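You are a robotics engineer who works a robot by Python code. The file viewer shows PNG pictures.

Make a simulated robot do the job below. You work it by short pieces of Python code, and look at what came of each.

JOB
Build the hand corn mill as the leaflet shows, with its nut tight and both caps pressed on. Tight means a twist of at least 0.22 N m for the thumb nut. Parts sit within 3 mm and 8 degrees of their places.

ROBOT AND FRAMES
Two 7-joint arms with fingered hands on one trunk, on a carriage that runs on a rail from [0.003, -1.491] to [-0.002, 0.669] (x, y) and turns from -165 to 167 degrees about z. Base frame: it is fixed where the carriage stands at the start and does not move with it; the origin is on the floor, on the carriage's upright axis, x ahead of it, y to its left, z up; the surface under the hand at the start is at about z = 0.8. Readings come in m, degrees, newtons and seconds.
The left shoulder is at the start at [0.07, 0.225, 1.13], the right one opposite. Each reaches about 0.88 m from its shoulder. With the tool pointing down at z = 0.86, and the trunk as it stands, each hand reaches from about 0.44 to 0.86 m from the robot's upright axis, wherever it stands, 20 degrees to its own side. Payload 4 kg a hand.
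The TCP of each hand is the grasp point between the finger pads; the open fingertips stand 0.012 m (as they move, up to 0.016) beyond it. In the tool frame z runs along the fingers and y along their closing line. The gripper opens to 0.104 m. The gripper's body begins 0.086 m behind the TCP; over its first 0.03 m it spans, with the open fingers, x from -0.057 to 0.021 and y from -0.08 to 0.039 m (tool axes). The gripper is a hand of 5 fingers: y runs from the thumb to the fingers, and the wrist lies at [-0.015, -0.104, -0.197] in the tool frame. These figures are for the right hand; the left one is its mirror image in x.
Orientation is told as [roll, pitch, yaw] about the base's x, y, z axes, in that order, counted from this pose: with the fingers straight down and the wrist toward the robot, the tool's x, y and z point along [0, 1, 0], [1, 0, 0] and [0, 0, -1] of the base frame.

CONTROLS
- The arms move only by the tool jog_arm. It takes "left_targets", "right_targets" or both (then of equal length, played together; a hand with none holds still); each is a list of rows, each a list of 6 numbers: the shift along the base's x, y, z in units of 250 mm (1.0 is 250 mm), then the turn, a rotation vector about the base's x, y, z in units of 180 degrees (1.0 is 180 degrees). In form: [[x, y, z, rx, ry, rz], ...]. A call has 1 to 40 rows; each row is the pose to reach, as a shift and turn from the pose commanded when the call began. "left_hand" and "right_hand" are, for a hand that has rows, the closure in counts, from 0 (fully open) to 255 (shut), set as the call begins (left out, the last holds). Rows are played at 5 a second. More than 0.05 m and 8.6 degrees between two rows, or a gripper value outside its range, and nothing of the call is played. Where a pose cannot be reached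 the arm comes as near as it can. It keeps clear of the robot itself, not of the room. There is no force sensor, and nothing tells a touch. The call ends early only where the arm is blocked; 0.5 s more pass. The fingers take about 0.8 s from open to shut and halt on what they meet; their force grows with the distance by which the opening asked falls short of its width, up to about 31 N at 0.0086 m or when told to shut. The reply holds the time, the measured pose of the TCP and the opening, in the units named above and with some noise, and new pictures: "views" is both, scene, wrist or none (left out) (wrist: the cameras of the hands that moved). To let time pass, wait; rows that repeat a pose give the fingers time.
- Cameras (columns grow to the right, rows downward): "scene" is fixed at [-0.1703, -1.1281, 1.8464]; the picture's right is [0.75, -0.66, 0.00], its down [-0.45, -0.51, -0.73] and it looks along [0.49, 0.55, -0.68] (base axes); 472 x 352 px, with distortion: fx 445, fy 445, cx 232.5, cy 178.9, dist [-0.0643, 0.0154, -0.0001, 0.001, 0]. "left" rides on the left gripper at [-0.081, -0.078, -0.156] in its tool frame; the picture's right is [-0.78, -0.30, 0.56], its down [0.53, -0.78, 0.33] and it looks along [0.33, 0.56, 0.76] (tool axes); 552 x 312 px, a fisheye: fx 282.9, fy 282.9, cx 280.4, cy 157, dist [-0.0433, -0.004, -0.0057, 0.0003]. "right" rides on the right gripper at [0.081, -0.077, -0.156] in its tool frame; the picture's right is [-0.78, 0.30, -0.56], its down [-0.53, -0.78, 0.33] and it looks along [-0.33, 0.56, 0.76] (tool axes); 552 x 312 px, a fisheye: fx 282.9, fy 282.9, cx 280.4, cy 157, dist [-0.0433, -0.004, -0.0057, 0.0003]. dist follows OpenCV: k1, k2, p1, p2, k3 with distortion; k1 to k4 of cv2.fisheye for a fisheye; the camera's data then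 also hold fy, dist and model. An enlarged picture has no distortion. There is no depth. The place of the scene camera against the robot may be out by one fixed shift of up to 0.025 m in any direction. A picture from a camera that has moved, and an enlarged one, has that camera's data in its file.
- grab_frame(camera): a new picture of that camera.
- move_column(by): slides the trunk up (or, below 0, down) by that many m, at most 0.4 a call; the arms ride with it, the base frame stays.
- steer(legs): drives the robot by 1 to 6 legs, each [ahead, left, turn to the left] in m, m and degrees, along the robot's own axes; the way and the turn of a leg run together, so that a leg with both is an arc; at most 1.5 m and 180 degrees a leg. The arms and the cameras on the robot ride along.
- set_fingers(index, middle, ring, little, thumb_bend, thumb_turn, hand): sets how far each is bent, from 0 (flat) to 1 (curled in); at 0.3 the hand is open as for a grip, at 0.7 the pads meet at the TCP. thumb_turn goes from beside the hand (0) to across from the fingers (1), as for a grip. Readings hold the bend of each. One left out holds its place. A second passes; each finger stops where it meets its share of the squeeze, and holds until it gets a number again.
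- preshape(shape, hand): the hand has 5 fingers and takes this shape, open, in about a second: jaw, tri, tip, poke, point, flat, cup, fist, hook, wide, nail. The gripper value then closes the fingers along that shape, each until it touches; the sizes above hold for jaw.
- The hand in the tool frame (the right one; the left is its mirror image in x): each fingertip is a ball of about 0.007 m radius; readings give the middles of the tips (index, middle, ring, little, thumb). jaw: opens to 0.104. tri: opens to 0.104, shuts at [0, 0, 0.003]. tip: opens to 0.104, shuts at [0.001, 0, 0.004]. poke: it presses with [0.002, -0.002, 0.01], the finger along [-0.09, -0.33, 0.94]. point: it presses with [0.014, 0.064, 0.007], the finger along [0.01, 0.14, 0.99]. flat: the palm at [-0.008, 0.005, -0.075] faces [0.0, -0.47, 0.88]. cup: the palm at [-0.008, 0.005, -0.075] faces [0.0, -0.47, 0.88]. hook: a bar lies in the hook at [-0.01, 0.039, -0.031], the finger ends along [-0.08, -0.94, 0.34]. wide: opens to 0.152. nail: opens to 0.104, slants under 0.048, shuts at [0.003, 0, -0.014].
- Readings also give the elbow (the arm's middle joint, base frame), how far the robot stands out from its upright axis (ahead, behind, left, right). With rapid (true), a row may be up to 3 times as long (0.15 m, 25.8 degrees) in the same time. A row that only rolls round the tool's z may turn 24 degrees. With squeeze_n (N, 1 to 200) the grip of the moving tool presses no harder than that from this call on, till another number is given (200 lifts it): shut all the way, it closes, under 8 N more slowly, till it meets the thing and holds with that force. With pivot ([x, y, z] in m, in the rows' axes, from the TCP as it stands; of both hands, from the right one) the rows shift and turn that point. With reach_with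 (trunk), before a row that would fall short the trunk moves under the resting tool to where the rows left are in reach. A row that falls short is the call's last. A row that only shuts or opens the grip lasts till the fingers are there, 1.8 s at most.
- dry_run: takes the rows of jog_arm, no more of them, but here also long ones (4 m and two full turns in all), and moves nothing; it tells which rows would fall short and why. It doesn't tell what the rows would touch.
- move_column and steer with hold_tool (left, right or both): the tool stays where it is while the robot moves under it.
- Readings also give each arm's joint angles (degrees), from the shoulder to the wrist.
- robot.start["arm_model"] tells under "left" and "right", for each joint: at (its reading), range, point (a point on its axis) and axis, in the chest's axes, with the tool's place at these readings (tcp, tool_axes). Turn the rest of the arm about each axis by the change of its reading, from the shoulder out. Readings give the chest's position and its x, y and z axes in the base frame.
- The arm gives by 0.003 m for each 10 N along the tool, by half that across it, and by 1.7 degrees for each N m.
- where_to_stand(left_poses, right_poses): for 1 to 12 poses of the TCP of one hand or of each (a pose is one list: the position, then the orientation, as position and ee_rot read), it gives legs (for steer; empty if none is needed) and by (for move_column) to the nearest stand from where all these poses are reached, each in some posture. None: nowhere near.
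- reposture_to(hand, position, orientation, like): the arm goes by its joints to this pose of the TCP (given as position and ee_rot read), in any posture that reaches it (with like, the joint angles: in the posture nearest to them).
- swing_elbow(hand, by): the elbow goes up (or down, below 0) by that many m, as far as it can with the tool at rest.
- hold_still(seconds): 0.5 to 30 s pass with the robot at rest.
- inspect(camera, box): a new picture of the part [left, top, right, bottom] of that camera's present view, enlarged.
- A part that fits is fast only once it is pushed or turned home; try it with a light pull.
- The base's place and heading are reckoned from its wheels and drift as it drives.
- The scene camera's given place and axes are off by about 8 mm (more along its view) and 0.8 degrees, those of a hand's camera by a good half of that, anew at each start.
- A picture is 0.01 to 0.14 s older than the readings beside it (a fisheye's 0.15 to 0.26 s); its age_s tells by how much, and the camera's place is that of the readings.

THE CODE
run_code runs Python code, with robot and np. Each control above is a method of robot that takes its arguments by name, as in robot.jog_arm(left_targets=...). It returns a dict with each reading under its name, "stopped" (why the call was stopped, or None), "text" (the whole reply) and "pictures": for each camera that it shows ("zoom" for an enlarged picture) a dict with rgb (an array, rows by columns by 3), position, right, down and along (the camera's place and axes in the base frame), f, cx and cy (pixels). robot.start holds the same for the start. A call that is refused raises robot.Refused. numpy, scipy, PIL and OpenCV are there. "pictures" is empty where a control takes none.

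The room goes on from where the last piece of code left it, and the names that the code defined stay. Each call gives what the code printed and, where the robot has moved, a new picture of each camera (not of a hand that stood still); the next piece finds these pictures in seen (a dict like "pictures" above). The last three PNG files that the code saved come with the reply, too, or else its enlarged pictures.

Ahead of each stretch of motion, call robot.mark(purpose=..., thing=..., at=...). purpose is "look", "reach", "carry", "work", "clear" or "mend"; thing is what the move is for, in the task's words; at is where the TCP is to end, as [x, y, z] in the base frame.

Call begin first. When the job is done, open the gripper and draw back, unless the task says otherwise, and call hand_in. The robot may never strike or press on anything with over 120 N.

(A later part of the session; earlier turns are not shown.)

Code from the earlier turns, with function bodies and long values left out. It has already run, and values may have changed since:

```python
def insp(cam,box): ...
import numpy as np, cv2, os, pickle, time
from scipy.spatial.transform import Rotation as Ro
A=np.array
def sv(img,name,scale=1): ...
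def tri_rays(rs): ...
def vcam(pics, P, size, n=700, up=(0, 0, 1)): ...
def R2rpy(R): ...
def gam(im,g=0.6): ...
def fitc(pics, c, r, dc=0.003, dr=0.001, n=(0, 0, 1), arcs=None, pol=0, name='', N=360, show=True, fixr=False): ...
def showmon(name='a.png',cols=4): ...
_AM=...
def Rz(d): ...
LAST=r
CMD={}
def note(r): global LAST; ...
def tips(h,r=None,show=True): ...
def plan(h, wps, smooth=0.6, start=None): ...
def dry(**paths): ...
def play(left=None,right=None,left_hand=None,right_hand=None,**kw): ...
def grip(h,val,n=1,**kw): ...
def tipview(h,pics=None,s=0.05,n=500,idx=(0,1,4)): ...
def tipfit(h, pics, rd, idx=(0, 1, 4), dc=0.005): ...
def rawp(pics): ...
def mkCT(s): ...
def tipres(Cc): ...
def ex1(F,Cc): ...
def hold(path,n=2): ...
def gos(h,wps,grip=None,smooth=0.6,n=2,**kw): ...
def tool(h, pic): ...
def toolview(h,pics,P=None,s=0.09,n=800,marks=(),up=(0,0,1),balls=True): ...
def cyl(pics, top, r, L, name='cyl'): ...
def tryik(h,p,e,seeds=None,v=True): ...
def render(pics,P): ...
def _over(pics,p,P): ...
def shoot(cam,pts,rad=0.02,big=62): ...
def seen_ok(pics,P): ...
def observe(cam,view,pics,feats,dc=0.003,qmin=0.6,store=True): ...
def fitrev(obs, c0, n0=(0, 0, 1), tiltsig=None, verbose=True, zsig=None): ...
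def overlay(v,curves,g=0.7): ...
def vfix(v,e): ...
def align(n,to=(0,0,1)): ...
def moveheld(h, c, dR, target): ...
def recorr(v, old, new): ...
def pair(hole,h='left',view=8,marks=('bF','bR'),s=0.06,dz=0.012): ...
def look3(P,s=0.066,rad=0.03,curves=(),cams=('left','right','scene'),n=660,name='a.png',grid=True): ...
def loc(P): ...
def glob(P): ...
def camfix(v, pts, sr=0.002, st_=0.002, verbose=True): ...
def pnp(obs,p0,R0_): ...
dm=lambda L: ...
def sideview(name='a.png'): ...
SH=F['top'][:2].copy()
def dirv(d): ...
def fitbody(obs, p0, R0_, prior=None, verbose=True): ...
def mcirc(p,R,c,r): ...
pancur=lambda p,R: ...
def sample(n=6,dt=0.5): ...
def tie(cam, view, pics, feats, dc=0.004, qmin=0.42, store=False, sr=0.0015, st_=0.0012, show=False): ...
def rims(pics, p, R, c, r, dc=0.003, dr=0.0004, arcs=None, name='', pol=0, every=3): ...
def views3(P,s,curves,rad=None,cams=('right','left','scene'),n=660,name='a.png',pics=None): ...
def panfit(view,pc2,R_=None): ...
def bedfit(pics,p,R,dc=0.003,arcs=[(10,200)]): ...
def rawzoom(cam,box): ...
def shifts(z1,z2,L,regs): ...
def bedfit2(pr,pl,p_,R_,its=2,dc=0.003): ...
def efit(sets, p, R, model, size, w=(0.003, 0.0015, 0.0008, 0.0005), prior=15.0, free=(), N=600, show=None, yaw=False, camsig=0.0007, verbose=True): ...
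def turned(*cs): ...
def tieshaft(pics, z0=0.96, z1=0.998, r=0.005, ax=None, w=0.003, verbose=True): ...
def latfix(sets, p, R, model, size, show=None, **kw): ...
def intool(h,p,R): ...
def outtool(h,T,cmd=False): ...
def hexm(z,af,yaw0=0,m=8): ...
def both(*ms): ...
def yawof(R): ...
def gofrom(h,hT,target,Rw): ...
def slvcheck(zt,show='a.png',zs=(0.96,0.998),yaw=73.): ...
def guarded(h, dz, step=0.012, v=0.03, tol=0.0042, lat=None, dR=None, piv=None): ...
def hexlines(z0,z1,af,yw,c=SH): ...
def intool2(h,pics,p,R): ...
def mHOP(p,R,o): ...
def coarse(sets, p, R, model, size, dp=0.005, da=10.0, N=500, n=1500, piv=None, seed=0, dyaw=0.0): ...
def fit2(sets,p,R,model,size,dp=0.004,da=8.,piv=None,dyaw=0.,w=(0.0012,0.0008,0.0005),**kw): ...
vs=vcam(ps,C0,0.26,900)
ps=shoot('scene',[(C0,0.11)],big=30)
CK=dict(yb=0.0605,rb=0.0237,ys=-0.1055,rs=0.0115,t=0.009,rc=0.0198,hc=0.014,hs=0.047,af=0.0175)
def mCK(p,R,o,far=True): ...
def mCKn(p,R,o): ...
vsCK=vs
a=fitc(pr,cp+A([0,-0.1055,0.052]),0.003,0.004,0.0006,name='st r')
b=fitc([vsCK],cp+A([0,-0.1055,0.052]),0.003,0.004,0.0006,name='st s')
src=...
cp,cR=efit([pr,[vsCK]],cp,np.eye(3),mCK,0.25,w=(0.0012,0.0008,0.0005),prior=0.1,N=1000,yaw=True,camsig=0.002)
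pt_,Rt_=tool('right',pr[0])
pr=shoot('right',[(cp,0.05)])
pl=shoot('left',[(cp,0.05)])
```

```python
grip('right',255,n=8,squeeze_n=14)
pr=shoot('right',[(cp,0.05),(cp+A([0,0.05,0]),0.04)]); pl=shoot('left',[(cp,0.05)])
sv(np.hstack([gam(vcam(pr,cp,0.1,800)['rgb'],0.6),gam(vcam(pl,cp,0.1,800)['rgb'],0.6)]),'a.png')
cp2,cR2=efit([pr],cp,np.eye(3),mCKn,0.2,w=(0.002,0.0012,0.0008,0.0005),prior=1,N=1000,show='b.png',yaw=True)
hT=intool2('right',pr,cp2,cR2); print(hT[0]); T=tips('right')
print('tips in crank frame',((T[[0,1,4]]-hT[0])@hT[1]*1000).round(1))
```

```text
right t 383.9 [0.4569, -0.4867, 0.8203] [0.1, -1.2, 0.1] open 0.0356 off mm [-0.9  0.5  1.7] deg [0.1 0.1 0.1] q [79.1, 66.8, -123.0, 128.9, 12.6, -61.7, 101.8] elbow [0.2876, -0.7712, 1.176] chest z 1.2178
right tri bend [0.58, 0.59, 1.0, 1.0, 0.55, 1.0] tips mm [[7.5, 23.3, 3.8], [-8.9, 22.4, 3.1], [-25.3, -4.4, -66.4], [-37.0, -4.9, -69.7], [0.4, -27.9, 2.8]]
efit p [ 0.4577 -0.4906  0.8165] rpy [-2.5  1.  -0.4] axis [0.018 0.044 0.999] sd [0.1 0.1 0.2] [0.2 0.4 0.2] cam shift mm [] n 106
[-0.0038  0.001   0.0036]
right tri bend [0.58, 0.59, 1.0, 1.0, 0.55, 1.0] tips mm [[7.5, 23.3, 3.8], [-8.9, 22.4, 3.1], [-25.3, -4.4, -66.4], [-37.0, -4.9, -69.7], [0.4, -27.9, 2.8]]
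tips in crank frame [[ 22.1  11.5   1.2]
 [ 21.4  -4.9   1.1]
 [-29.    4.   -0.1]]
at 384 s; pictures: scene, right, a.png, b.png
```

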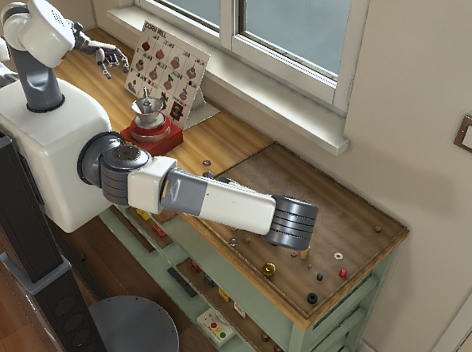

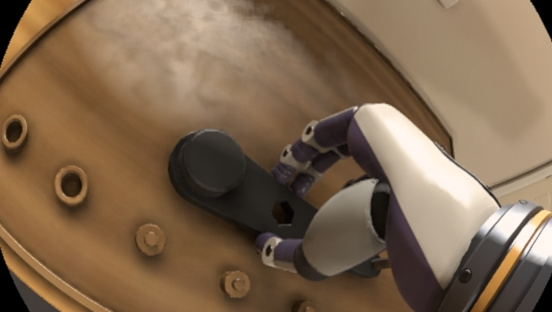

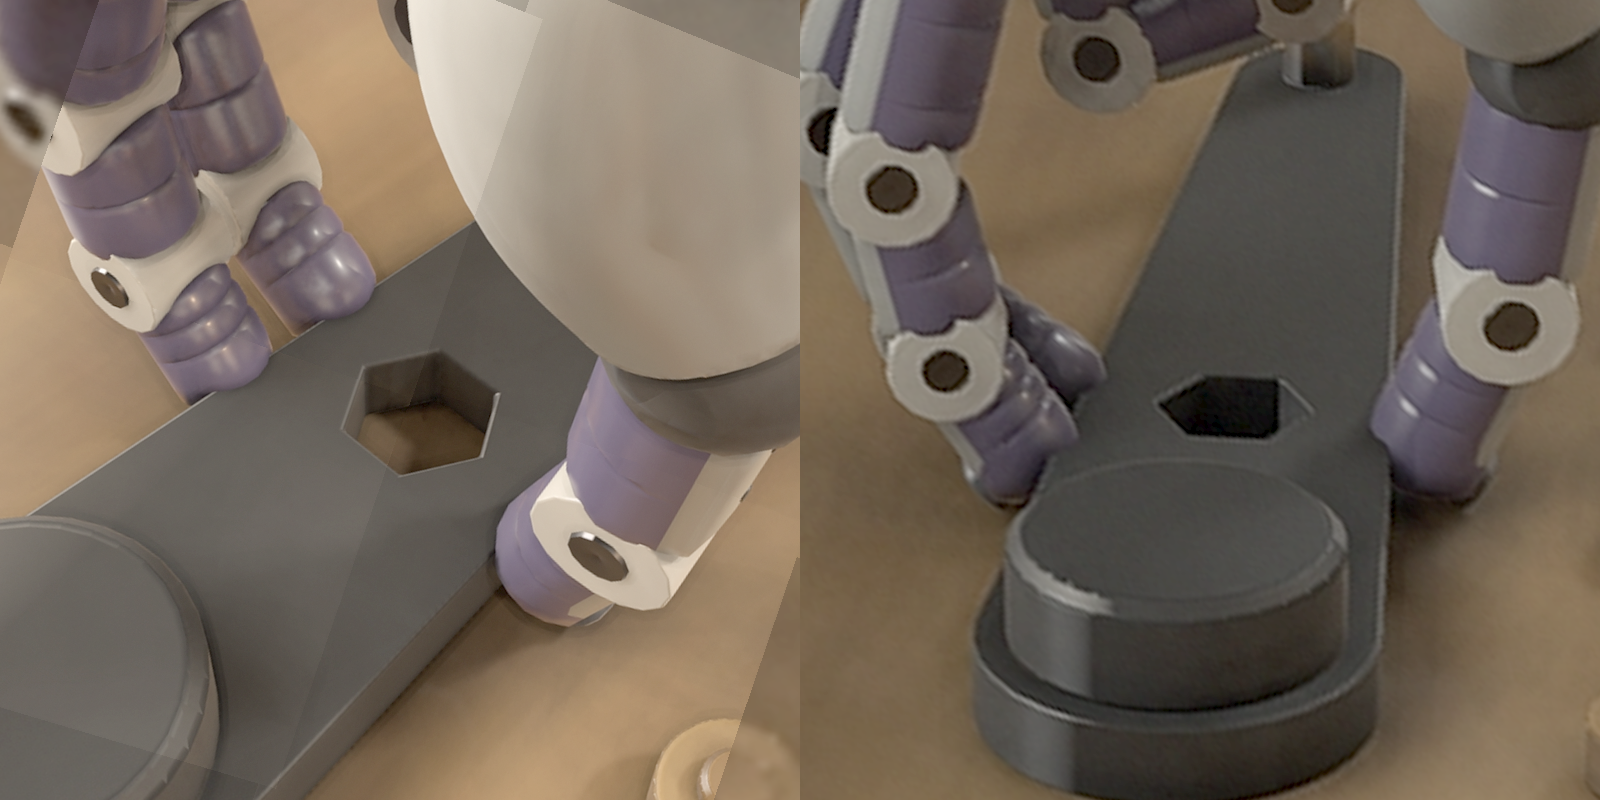

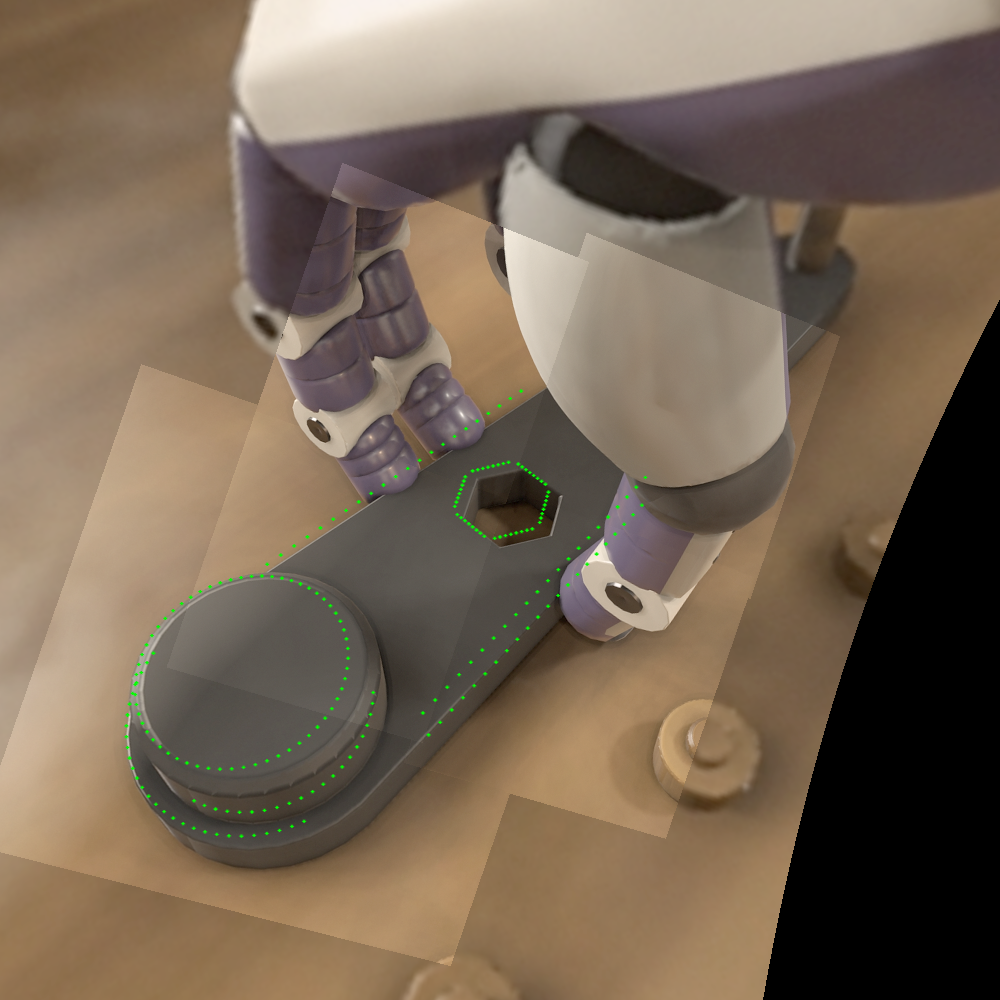

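```python
cp2,cR2=fit2([pr],cp+A([-0.0035,0,0]),np.eye(3),mCKn,0.2,dp=0.002,da=0.3,dyaw=3,prior=0.5,N=1000,yaw=True)
hT=intool2('right',pr,cp2,cR2); T=tips('right',show=False); print(hT[0],'tips in crank frame',((T[[0,1,4]]-hT[0])@hT[1]*1000).round(1).tolist())
robot.mark(purpose='carry',thing='crank',at=[0.452,0.037,0.988])
gos('right',[(CMD['right'][0]+A([0,0,0.015]),None,0.03)],n=2); tips('right')
def ckpose(sets,hT0,model=mCKn,show=None,dp=0.002,da=3.,dyaw=2.,size=0.2,prior=5):
    pt_,Rt_=tool('right',sets[0][0]); p,R=pt_+Rt_@hT0[0],Rt_@hT0[1]
    p,R=fit2(sets,p,R,model,size,dp=dp,da=da,dyaw=dyaw,prior=prior,N=1000,yaw=True,show=show); h2=intool2('right',sets[0],p,R)
    print('in tool',(h2[0]*1000).round(2),'turned',np.degrees(Ro.from_matrix(hT0[1].T@h2[1]).as_rotvec()).round(2),'tips',((tips('right',show=False)[[0,1,4]]-h2[0])@h2[1]*1000).round(1).tolist())
    return p,R,h2
c=outtool('right',hT)[0]
pr=shoot('right',[(c,0.03),(c+A([0,0.05,0]),0.04)]); pl=shoot('left',[(c,0.09)])
p1,R1,hT1=ckpose([pr,pl],hT,show='a.png')
```

```text
coarse [ 0.4545 -0.4903  0.817 ] [-0.001 -0.005  1.   ] score 0.528
efit p [ 0.454  -0.4902  0.8176] rpy [0.5 0.1 0.5] axis [ 0.002 -0.009  1.   ] sd [0.1 0.  0.1] [0.1 0.2 0.1] cam shift mm [] n 205
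[-0.0034 -0.0026  0.0023] tips in crank frame [[26.0, 10.7, -1.0], [25.0, -5.7, -0.2], [-25.2, 4.0, -1.1]]
right t 385.6 [0.4572, -0.4878, 0.833] [0.0, -1.3, -0.1] open 0.0347 off mm [-0.6 -0.6 -0.6] deg [ 0.  -0.  -0.1] q [80.6, 68.0, -122.2, 130.4, 14.7, -62.4, 100.0] elbow [0.2808, -0.7739, 1.1824] chest z 1.2172
right tri bend [0.58, 0.59, 1.0, 1.0, 0.55, 1.0] tips mm [[8.0, 23.2, 4.5], [-8.7, 22.1, 3.9], [-25.3, -4.4, -66.4], [-37.0, -4.9, -69.7], [-0.9, -26.8, 3.1]]
coarse [ 0.4556 -0.4918  0.8291] [ 0.012 -0.039  0.999] score 0.793
efit p [ 0.4558 -0.492   0.8307] rpy [ 1.8 -0.5 -0. ] axis [-0.008 -0.031  0.999] sd [0.1 0.  0.1] [0.  0.1 0.1] cam shift mm [[0.7, 1.8]] n 394
in tool [-3.63 -2.98  3.07] turned [ 1.35 -0.37 -0.5 ] tips [[26.2, 11.6, -1.4], [25.1, -5.0, -0.3], [-23.8, 2.7, -0.5]]
at 386 s; pictures: scene, right, a.png
```

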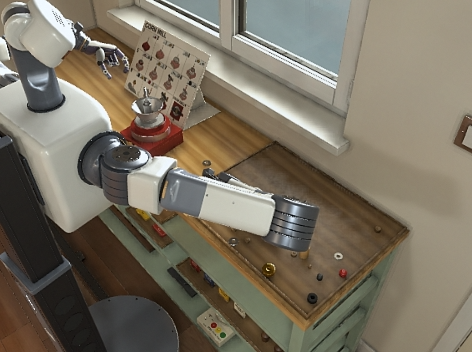

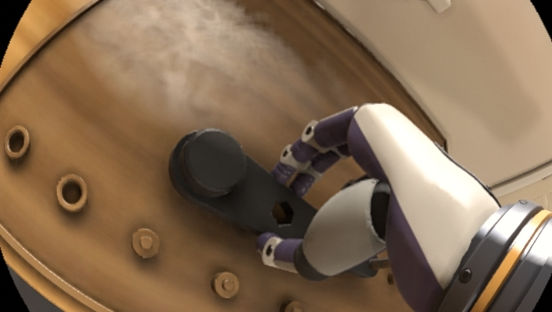

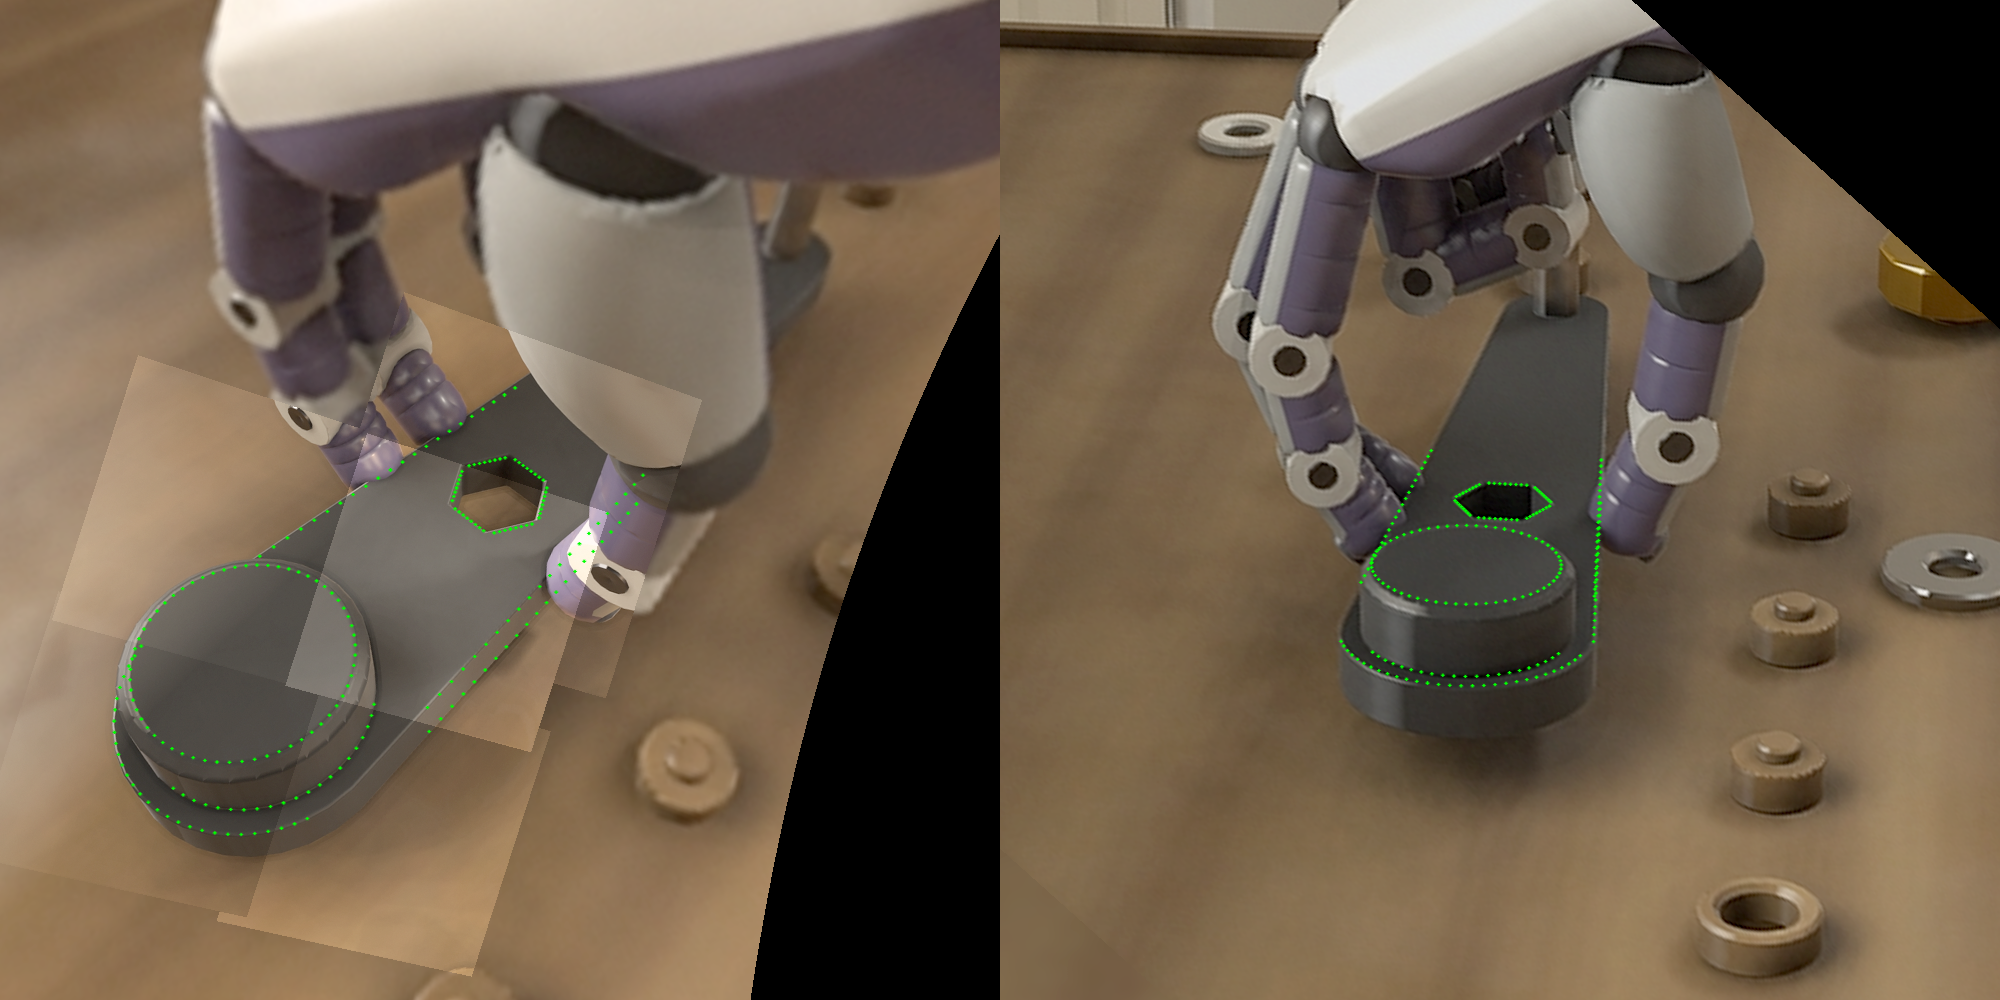

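```python
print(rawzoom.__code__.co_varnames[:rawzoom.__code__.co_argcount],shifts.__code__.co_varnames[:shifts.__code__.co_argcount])
box=[160,115,320,245]
a=insp('right',box); note(robot.hold_still(seconds=1.5)); b=insp('right',box); tips('right')
ga=cv2.cvtColor(np.ascontiguousarray(a['rgb']),cv2.COLOR_RGB2GRAY).astype(np.float32); gb=cv2.cvtColor(np.ascontiguousarray(b['rgb']),cv2.COLOR_RGB2GRAY).astype(np.float32)
sv(np.hstack([gam(a['rgb'],0.6),gam(np.dstack([ga,gb,gb]).astype(np.uint8),0.5)]),'a.png',2)
c=outtool('right',hT1)[0]
pr=shoot('right',[(c,0.03),(c+A([0,0.05,0]),0.04)]); pl=shoot('left',[(c,0.09)])
p1,R1,hT2=ckpose([pr,pl],hT1)
```

```text
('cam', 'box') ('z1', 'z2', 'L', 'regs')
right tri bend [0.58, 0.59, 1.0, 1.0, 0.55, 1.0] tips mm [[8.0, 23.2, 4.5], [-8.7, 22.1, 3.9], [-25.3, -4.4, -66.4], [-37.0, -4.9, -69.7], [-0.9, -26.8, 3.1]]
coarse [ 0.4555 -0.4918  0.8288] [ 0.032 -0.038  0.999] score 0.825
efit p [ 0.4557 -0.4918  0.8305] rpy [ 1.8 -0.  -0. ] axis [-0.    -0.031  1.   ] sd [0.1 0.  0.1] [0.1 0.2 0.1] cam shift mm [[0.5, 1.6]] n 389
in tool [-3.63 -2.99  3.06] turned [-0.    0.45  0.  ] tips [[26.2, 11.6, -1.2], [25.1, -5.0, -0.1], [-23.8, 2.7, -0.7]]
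at 387 s; pictures: scene
```

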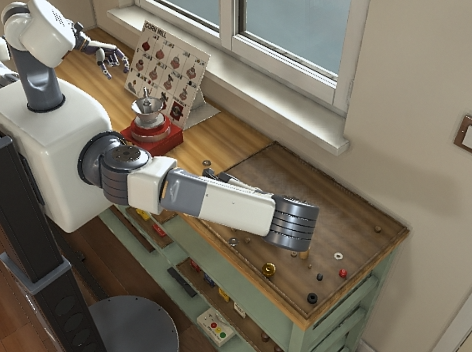

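```python
hT=hT2; Rw=Rz(7.6)
pt,Rt=gofrom('right',hT,[SH[0],SH[1],1.058],Rw); print(pt,R2rpy(Rt))
p0=CMD['right'][0]
path=hold(plan('right',[(p0+A([0,0.005,0.05]),None,0.1),((0.456,-0.30,1.02),Rt,0.18),((0.454,-0.12,1.072),None,0.18),(pt+A([0,-0.02,0.008]),None,0.16),(pt,None,0.05)],smooth=0.8),2)
dry(right=path); play(right=path); tips('right')
def both_at(c,rl,rr,z0=1.008,z1=1.035):
    s=(A([SH[0],SH[1],1.02]),0.025)
    pl=shoot('left',rl+[s]); pr=shoot('right',rr+[s]); return pl,pr
c=outtool('right',hT)[0]
pl,pr=both_at(c,[(c,0.05),(c+A([0,0.06,0]),0.04)],[(c,0.03),(c+A([0,0.05,0]),0.04)])
pl=tieshaft(pl,0.99,1.0,r=0.005); showmon('b.png')
p1,R1,hT3=ckpose([pr,pl],hT,show='a.png')
```

```text
[0.4523 0.0388 1.061 ] [-1.7485 -1.3663  7.7359]
dry right 27 every row is in reach
right t 392.5 [0.4535, 0.0366, 1.0601] [-1.5, -1.5, 7.6] open 0.0347 off mm [ 1.2 -2.2 -0.9] deg [ 0.3 -0.1 -0.1] q [100.5, -21.2, -93.5, 72.0, 63.2, -89.9, 93.6] elbow [0.3835, -0.3047, 1.2718] chest z 1.2171
right tri bend [0.58, 0.59, 1.0, 1.0, 0.55, 1.0] tips mm [[8.0, 23.2, 4.5], [-8.7, 22.1, 3.9], [-25.3, -4.4, -66.4], [-37.0, -4.9, -69.7], [-0.9, -26.8, 3.1]]
shaft seen 2.9 mm along [0.94 0.35 0.  ]
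coarse [0.4497 0.0347 1.0598] [-0.036 -0.042  0.998] score 0.879
efit p [0.4505 0.0346 1.059 ] rpy [ 1.7 -1.8  9.4] axis [-0.026 -0.035  0.999] sd [0.1 0.  0.1] [0.1 0.2 0.1] cam shift mm [[2.1, -1.0]] n 360
in tool [-2.79 -3.    1.76] turned [ 1.58 -1.65  1.87] tips [[26.5, 9.8, -3.5], [24.9, -6.8, -1.9], [-23.7, 2.5, -1.3]]
at 392 s; pictures: scene, right, b.png, a.png
```

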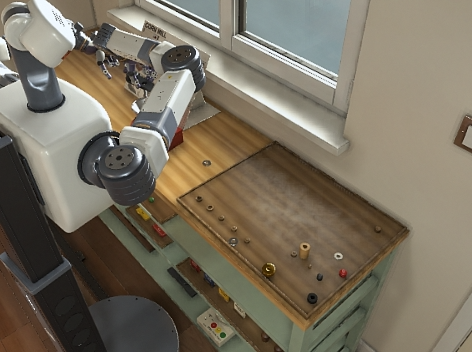

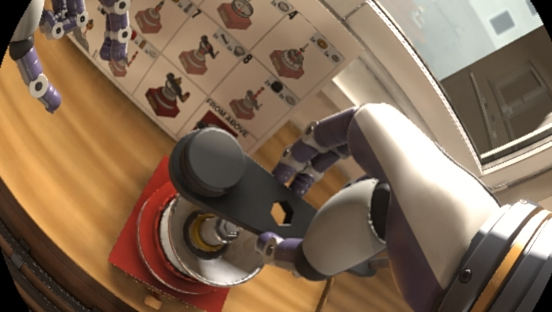

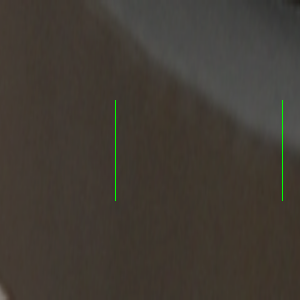

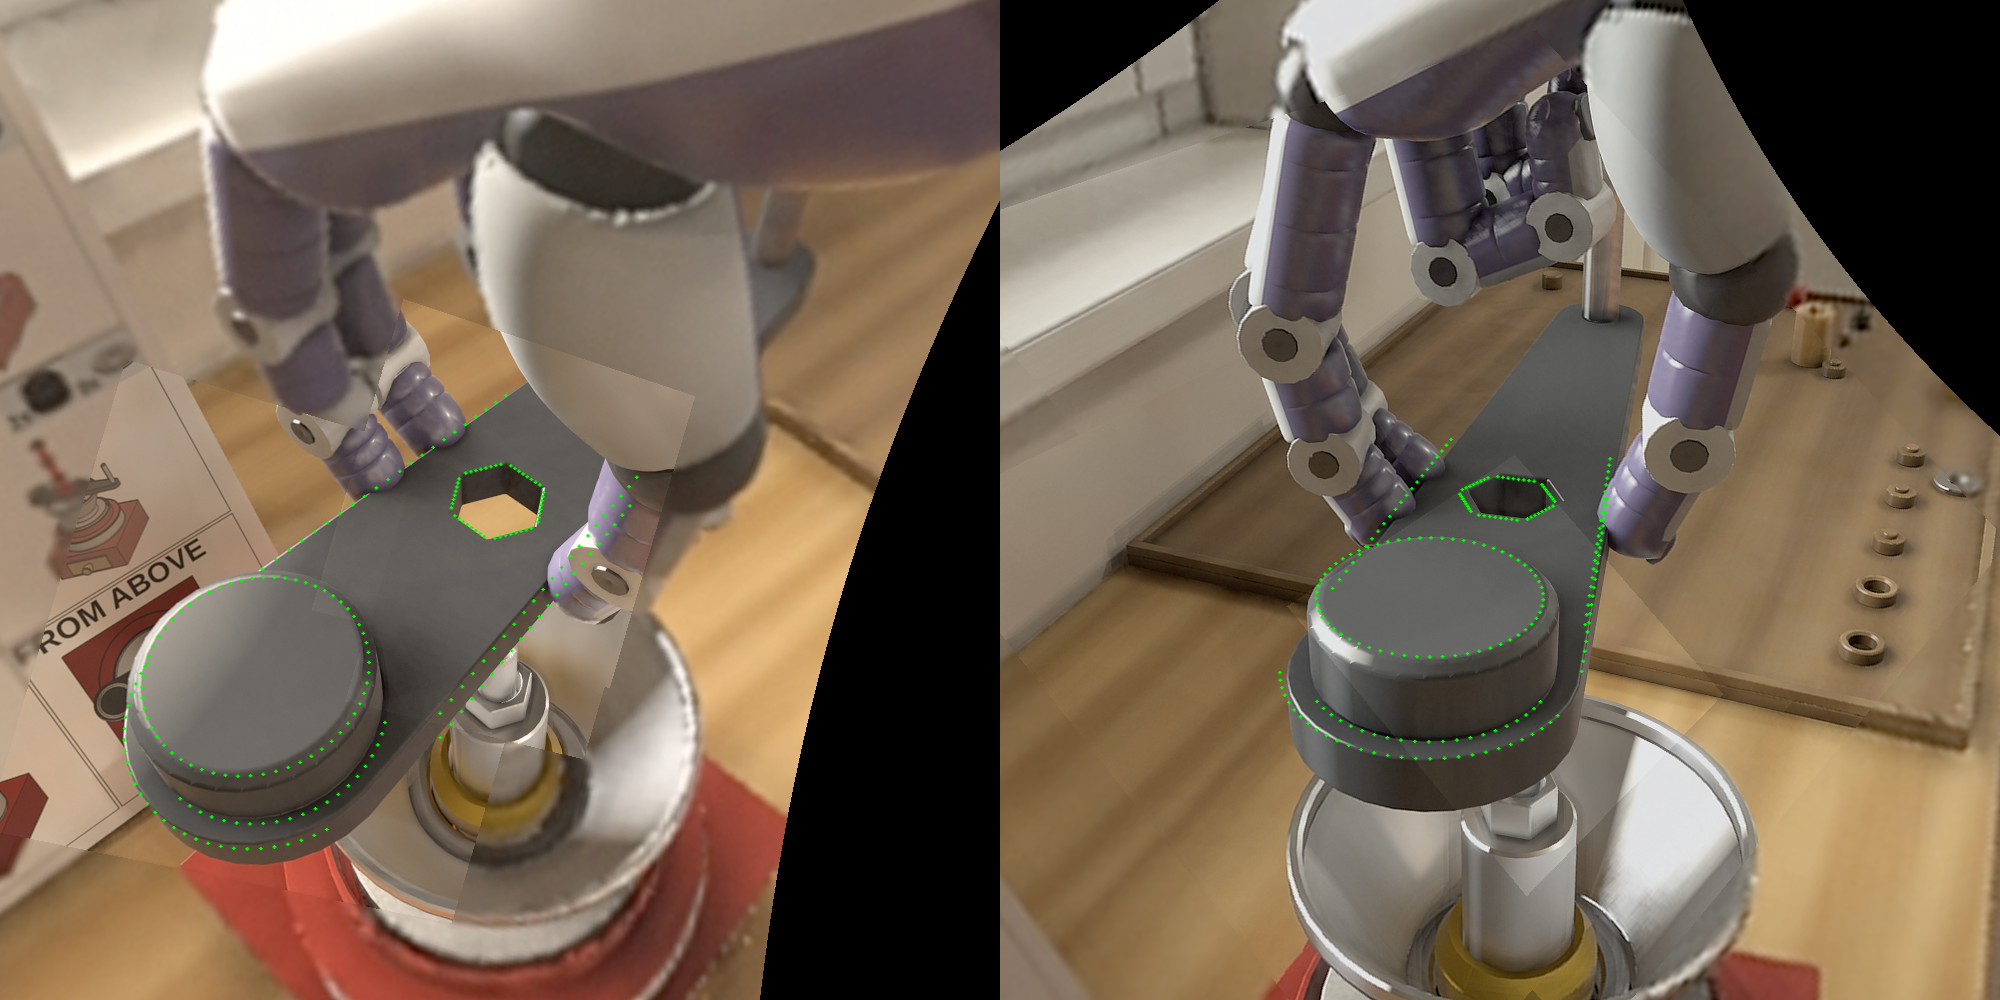

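```python
S=(A([SH[0],SH[1],0.975]),0.025)
pl=shoot('left',[(c+A([0,0.03,0]),0.06),S],big=100); pr=shoot('right',[(c+A([0,0.03,0]),0.06),S],big=100)
pl=tieshaft(pl,0.95,0.972,r=0.0135); pr=tieshaft(pr,0.95,0.972,r=0.0135); showmon('b.png')
pt_,Rt_=tool('right',pr[0]); 
p1,R1=fit2([pr,pl],pt_+Rt_@hT[0],Rt_@hT[1],mCKn,0.2,dp=0.002,da=2,dyaw=2,prior=5,N=1000,yaw=True,show='a.png')
print((p1[:2]-A(SH[:2]))*1000)
```

```text
shaft seen -1.7 mm along [0.94 0.35 0.  ]
shaft seen -0.15 mm along [0.65 0.76 0.  ]
coarse [0.4507 0.0347 1.06  ] [ 0.041 -0.015  0.999] score 1.063
efit p [0.4508 0.0346 1.0587] rpy [1.2 0.1 8.3] axis [ 0.005 -0.02   1.   ] sd [0.1 0.  0.1] [0.1 0.1 0.1] cam shift mm [[-0.6, -1.7]] n 410
[ 0.8963 -0.1691]
at 392 s; pictures: b.png, a.png
```

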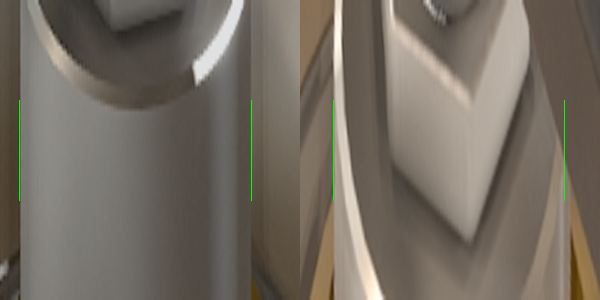

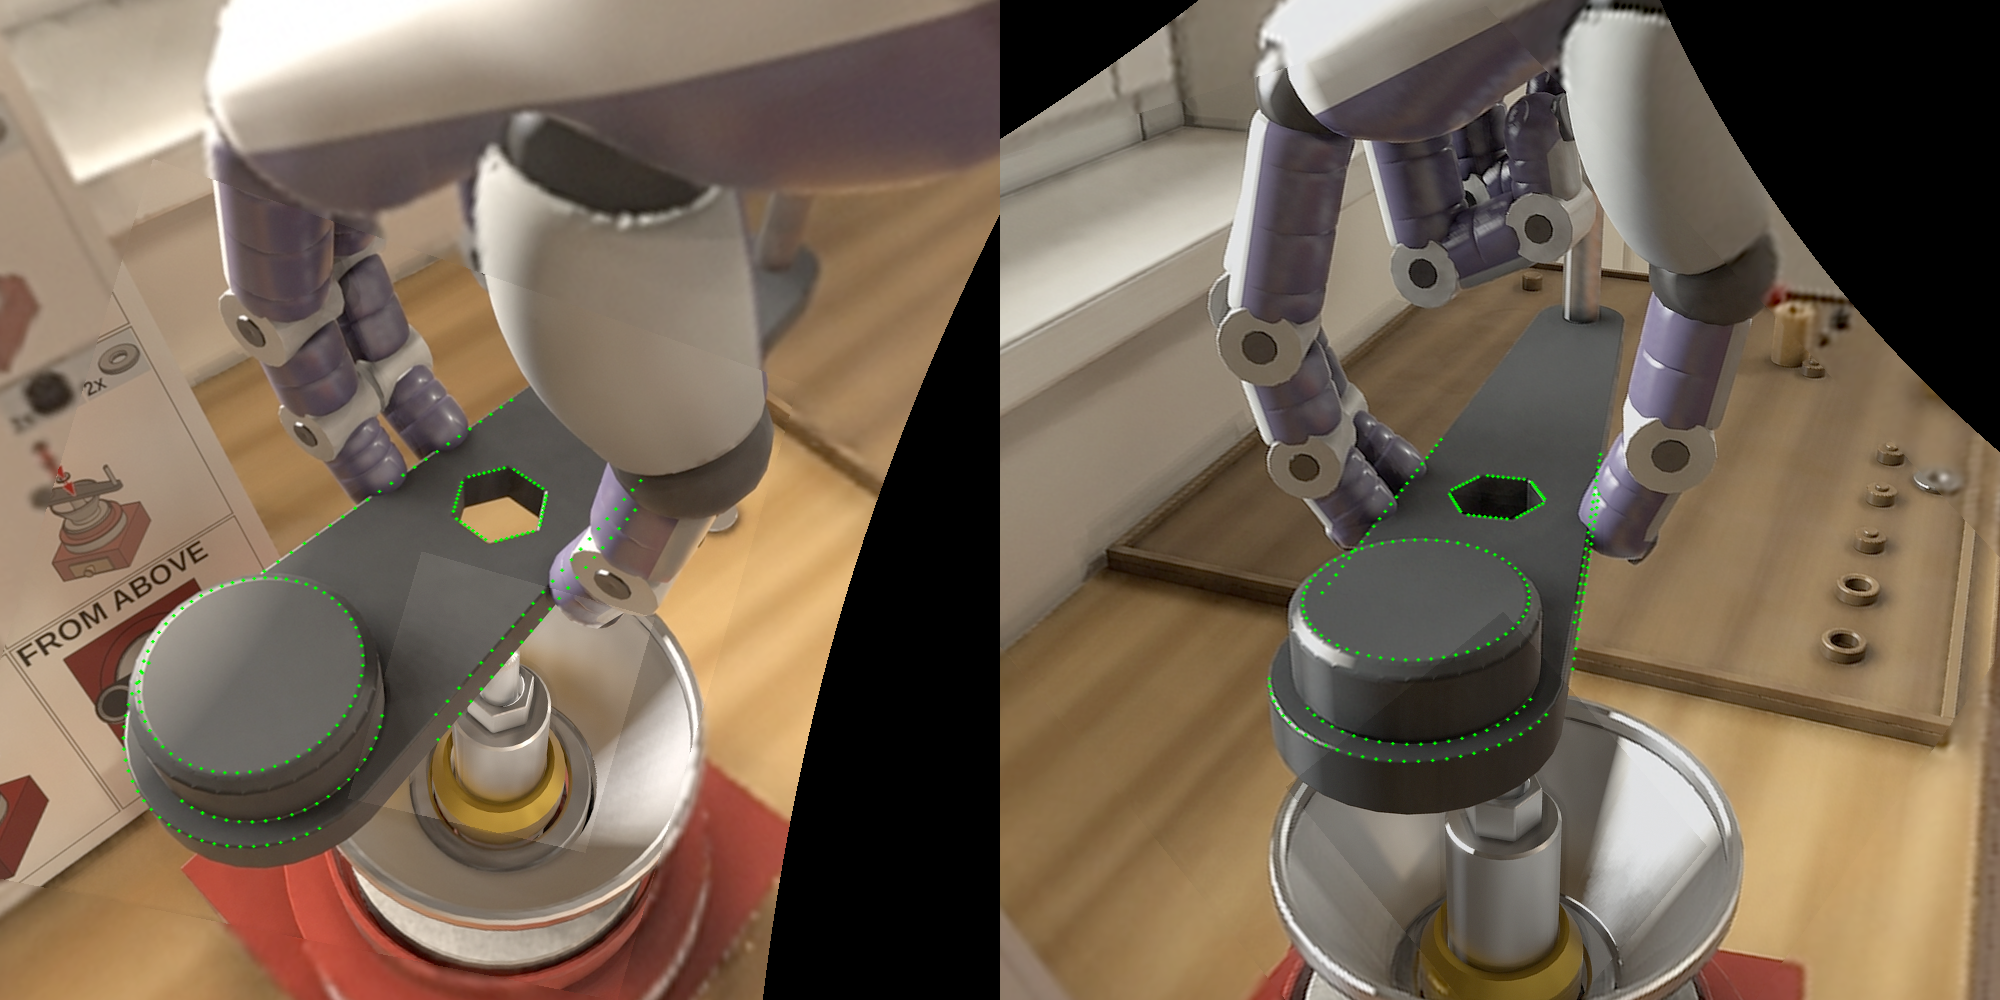

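```python
dR=Rz(-0.5)@align(R1[:,2]+A([0,0.005,0]))
pt,Rt=moveheld('right',p1,dR,[SH[0]+0.0003,SH[1],0.9995])
gos('right',[(A([pt[0],pt[1],CMD['right'][0][2]-0.012]),Rt,0.04),(pt,None,0.06)],n=2); tips('right')
c=outtool('right',hT)[0]; S=(A([SH[0],SH[1],1.02]),0.025)
pl=shoot('left',[(c+A([0,0.03,0]),0.06),S],big=100); pr=shoot('right',[(c+A([0,0.03,0]),0.06),S,(c,0.02)],big=100)
pl=tieshaft(pl,1.02,1.037,r=0.0039); pr=tieshaft(pr,1.005,1.037,r=0.0039); showmon('b.png')
pt_,Rt_=tool('right',pr[0]); 
p1,R1=fit2([pr,pl],pt_+Rt_@hT[0],Rt_@hT[1],mCKn,0.2,dp=0.002,da=2,dyaw=2,prior=5,N=1000,yaw=True,show='a.png')
print((p1[:2]-A(SH[:2]))*1000)
sv(np.hstack([gam(vcam(pr,p1-A([0,0,0.005]),0.045,800)['rgb'],0.7),gam(vcam(pl,p1-A([0,0,0.005]),0.045,800)['rgb'],0.7)]),'c.png')
```

```text
CHECK: time: 393.5
left_position: [0.451, 0.2193, 1.0204]
left_ee_rot: [-40.0, -0.1, -0.3]
left_opening: 0.052
left_shape: tri
left_bend: [0.5, 0.5, 0.95, 0.96, 0.49, 1.0]
left_fingertips: [[-0.0087, 0.0327, 0.0037], [0.0089, 0.0332, 0.0028], [0.0255, -0.0066, -0.0563], [0.0359, -0.0088, -0.0607], [-0.0007, -0.0355, 0.0032]]
left_joint angles: [49.4, 85.7, -56.1, 87.4, 134.5, -53.0, -12.3]
left_elbow: [0.0313, 0.2983, 1.2003]
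right_position: [0.4547, 0.0363, 1.0551]
right_ee_rot: [-2.3, -1.5, 7.7]
right_opening: 0.0347
right_shape: tri
right_bend: [0.58, 0.59, 1.0, 1.0, 0.55, 1.0]
right_fingertips: [
right t 393.5 [0.4547, 0.0363, 1.0551] [-2.3, -1.5, 7.7] open 0.0347 off mm [ 3.  -2.7 53.3] deg [0.3 0.1 0.5] q [99.1, -21.4, -93.1, 71.8, 61.8, -90.9, 93.0] elbow [0.3845, -0.3014, 1.2669] chest z 1.2174
right tri bend [0.58, 0.59, 1.0, 1.0, 0.55, 1.0] tips mm [[8.0, 23.2, 4.5], [-8.7, 22.1, 3.9], [-25.3, -4.4, -66.4], [-37.0, -4.9, -69.7], [-0.9, -26.8, 3.1]]
shaft seen -3.0 mm along [0.94 0.35 0.  ]
shaft seen -0.7 mm along [0.64 0.77 0.  ]
coarse [0.4513 0.0313 1.0538] [0.004 0.    1.   ] score 1.132
efit p [0.4509 0.031  1.0537] rpy [-0.2  0.4  7.9] axis [0.007 0.004 1.   ] sd [0.1 0.  0.1] [0.1 0.1 0.1] cam shift mm [[-1.2, -0.6]] n 415
[ 0.9613 -3.746 ]
at 393 s; pictures: scene, right, b.png, a.png, c.png
```

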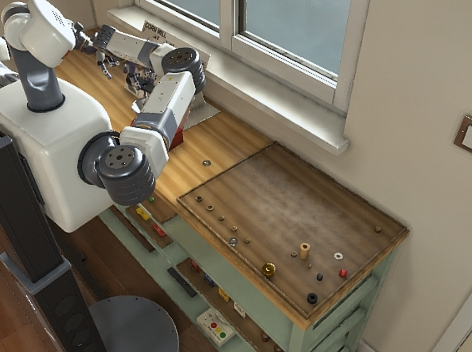

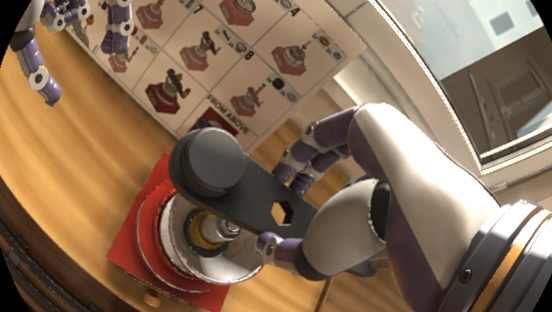

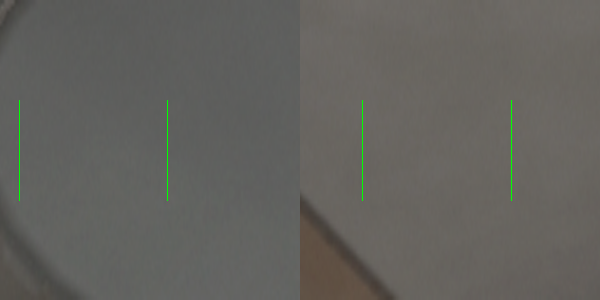

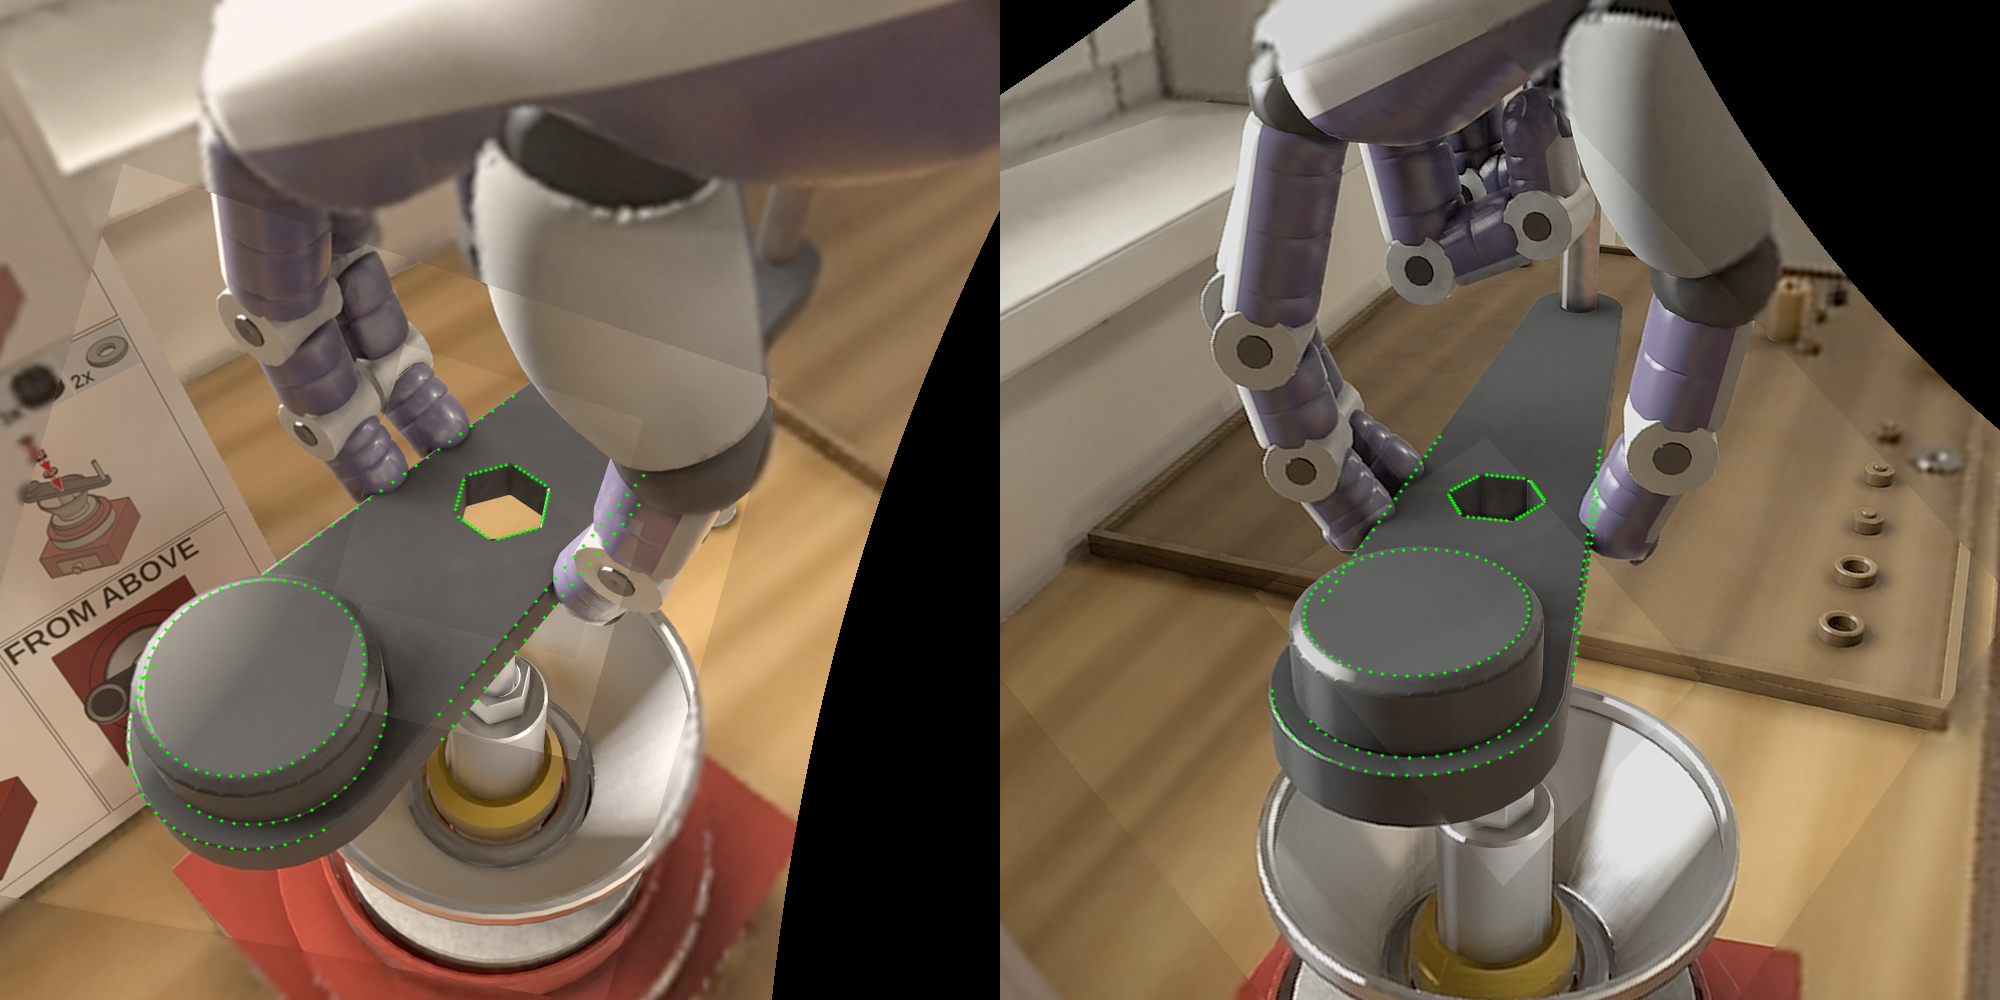

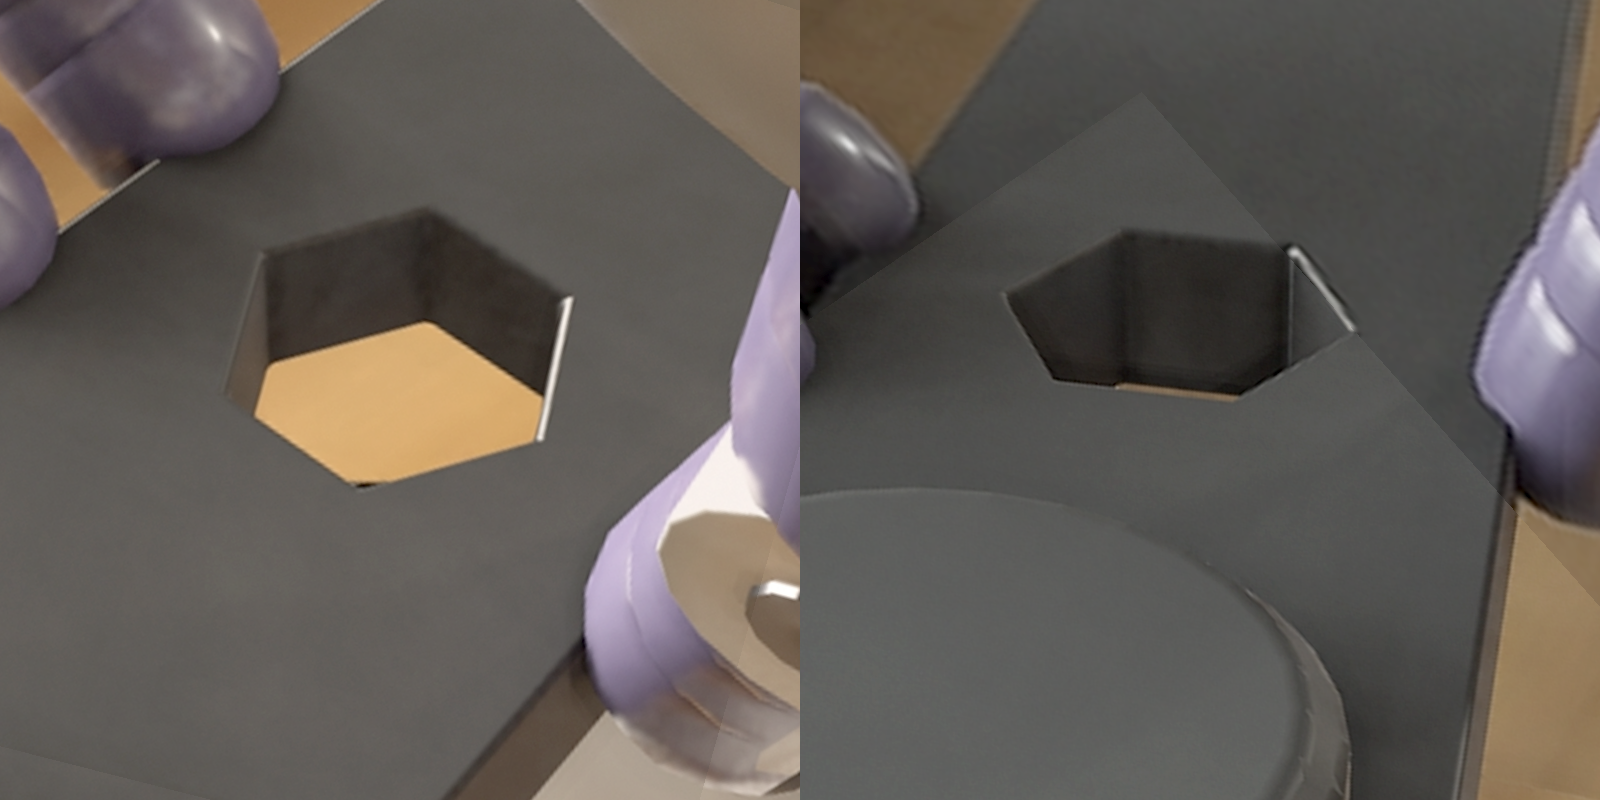

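```python
t=LAST['text']; print(t[t.find('right_fingertips'):])
print(_AM['right']['rng'].tolist())
print(CMD['right'][0],R2rpy(CMD['right'][1]))
d=robot.dry_run(right_targets=[[0,0,0,0,0,0],[0,0,-0.04,0,0,0],[0,0,-0.1,0,0,0],[0,0,-0.26,0,0,0]]); print(d['text'][:1500])
```

```text
right_fingertips: [[0.008, 0.0232, 0.0045], [-0.0087, 0.0221, 0.0039], [-0.0253, -0.0044, -0.0664], [-0.037, -0.0049, -0.0697], [-0.0009, -0.0268, 0.0031]]
right_joint angles: [99.1, -21.4, -93.1, 71.8, 61.8, -90.9, 93.0]
right_elbow: [0.3845, -0.3014, 1.2669]
right hand out of reach, approached as far as the arm can: row 3 (row 3: the arm would meet the robot's body; short by 0.007 m and 0.0 degrees)
right joints allow a turn about the tool's z of: [0.0, -120.0]
trunk travel left (down, up): [-0.715, 0.225]
robot x, y, heading: [0.0032, -0.2709, 7.7]
stands out: [0.582, 0.317, 1.17, 1.441]
chest position: [0.0012, -0.2739, 1.2174]
chest axes: [[0.9908, 0.1357, -0.0003], [-0.1357, 0.9908, 0.0], [0.0003, 0.0001, 1.0]]
[[-66.0, 170.0], [-23.0, 147.0], [-147.0, 147.0], [2.0, 144.0], [-164.0, 164.0], [-115.0, 115.0], [-172.0, 172.0]]
[0.4517 0.039  1.0018] [-2.6224 -1.5189  7.2579]
every row is in reach
right fingertips at the last pose, as now bent (base frame): [[0.474, 0.045, 0.988], [0.475, 0.028, 0.989], [0.45, 0.011, 1.059], [0.45, -0.001, 1.063], [0.426, 0.03, 0.989]]
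at 393 s; pictures: scene
```

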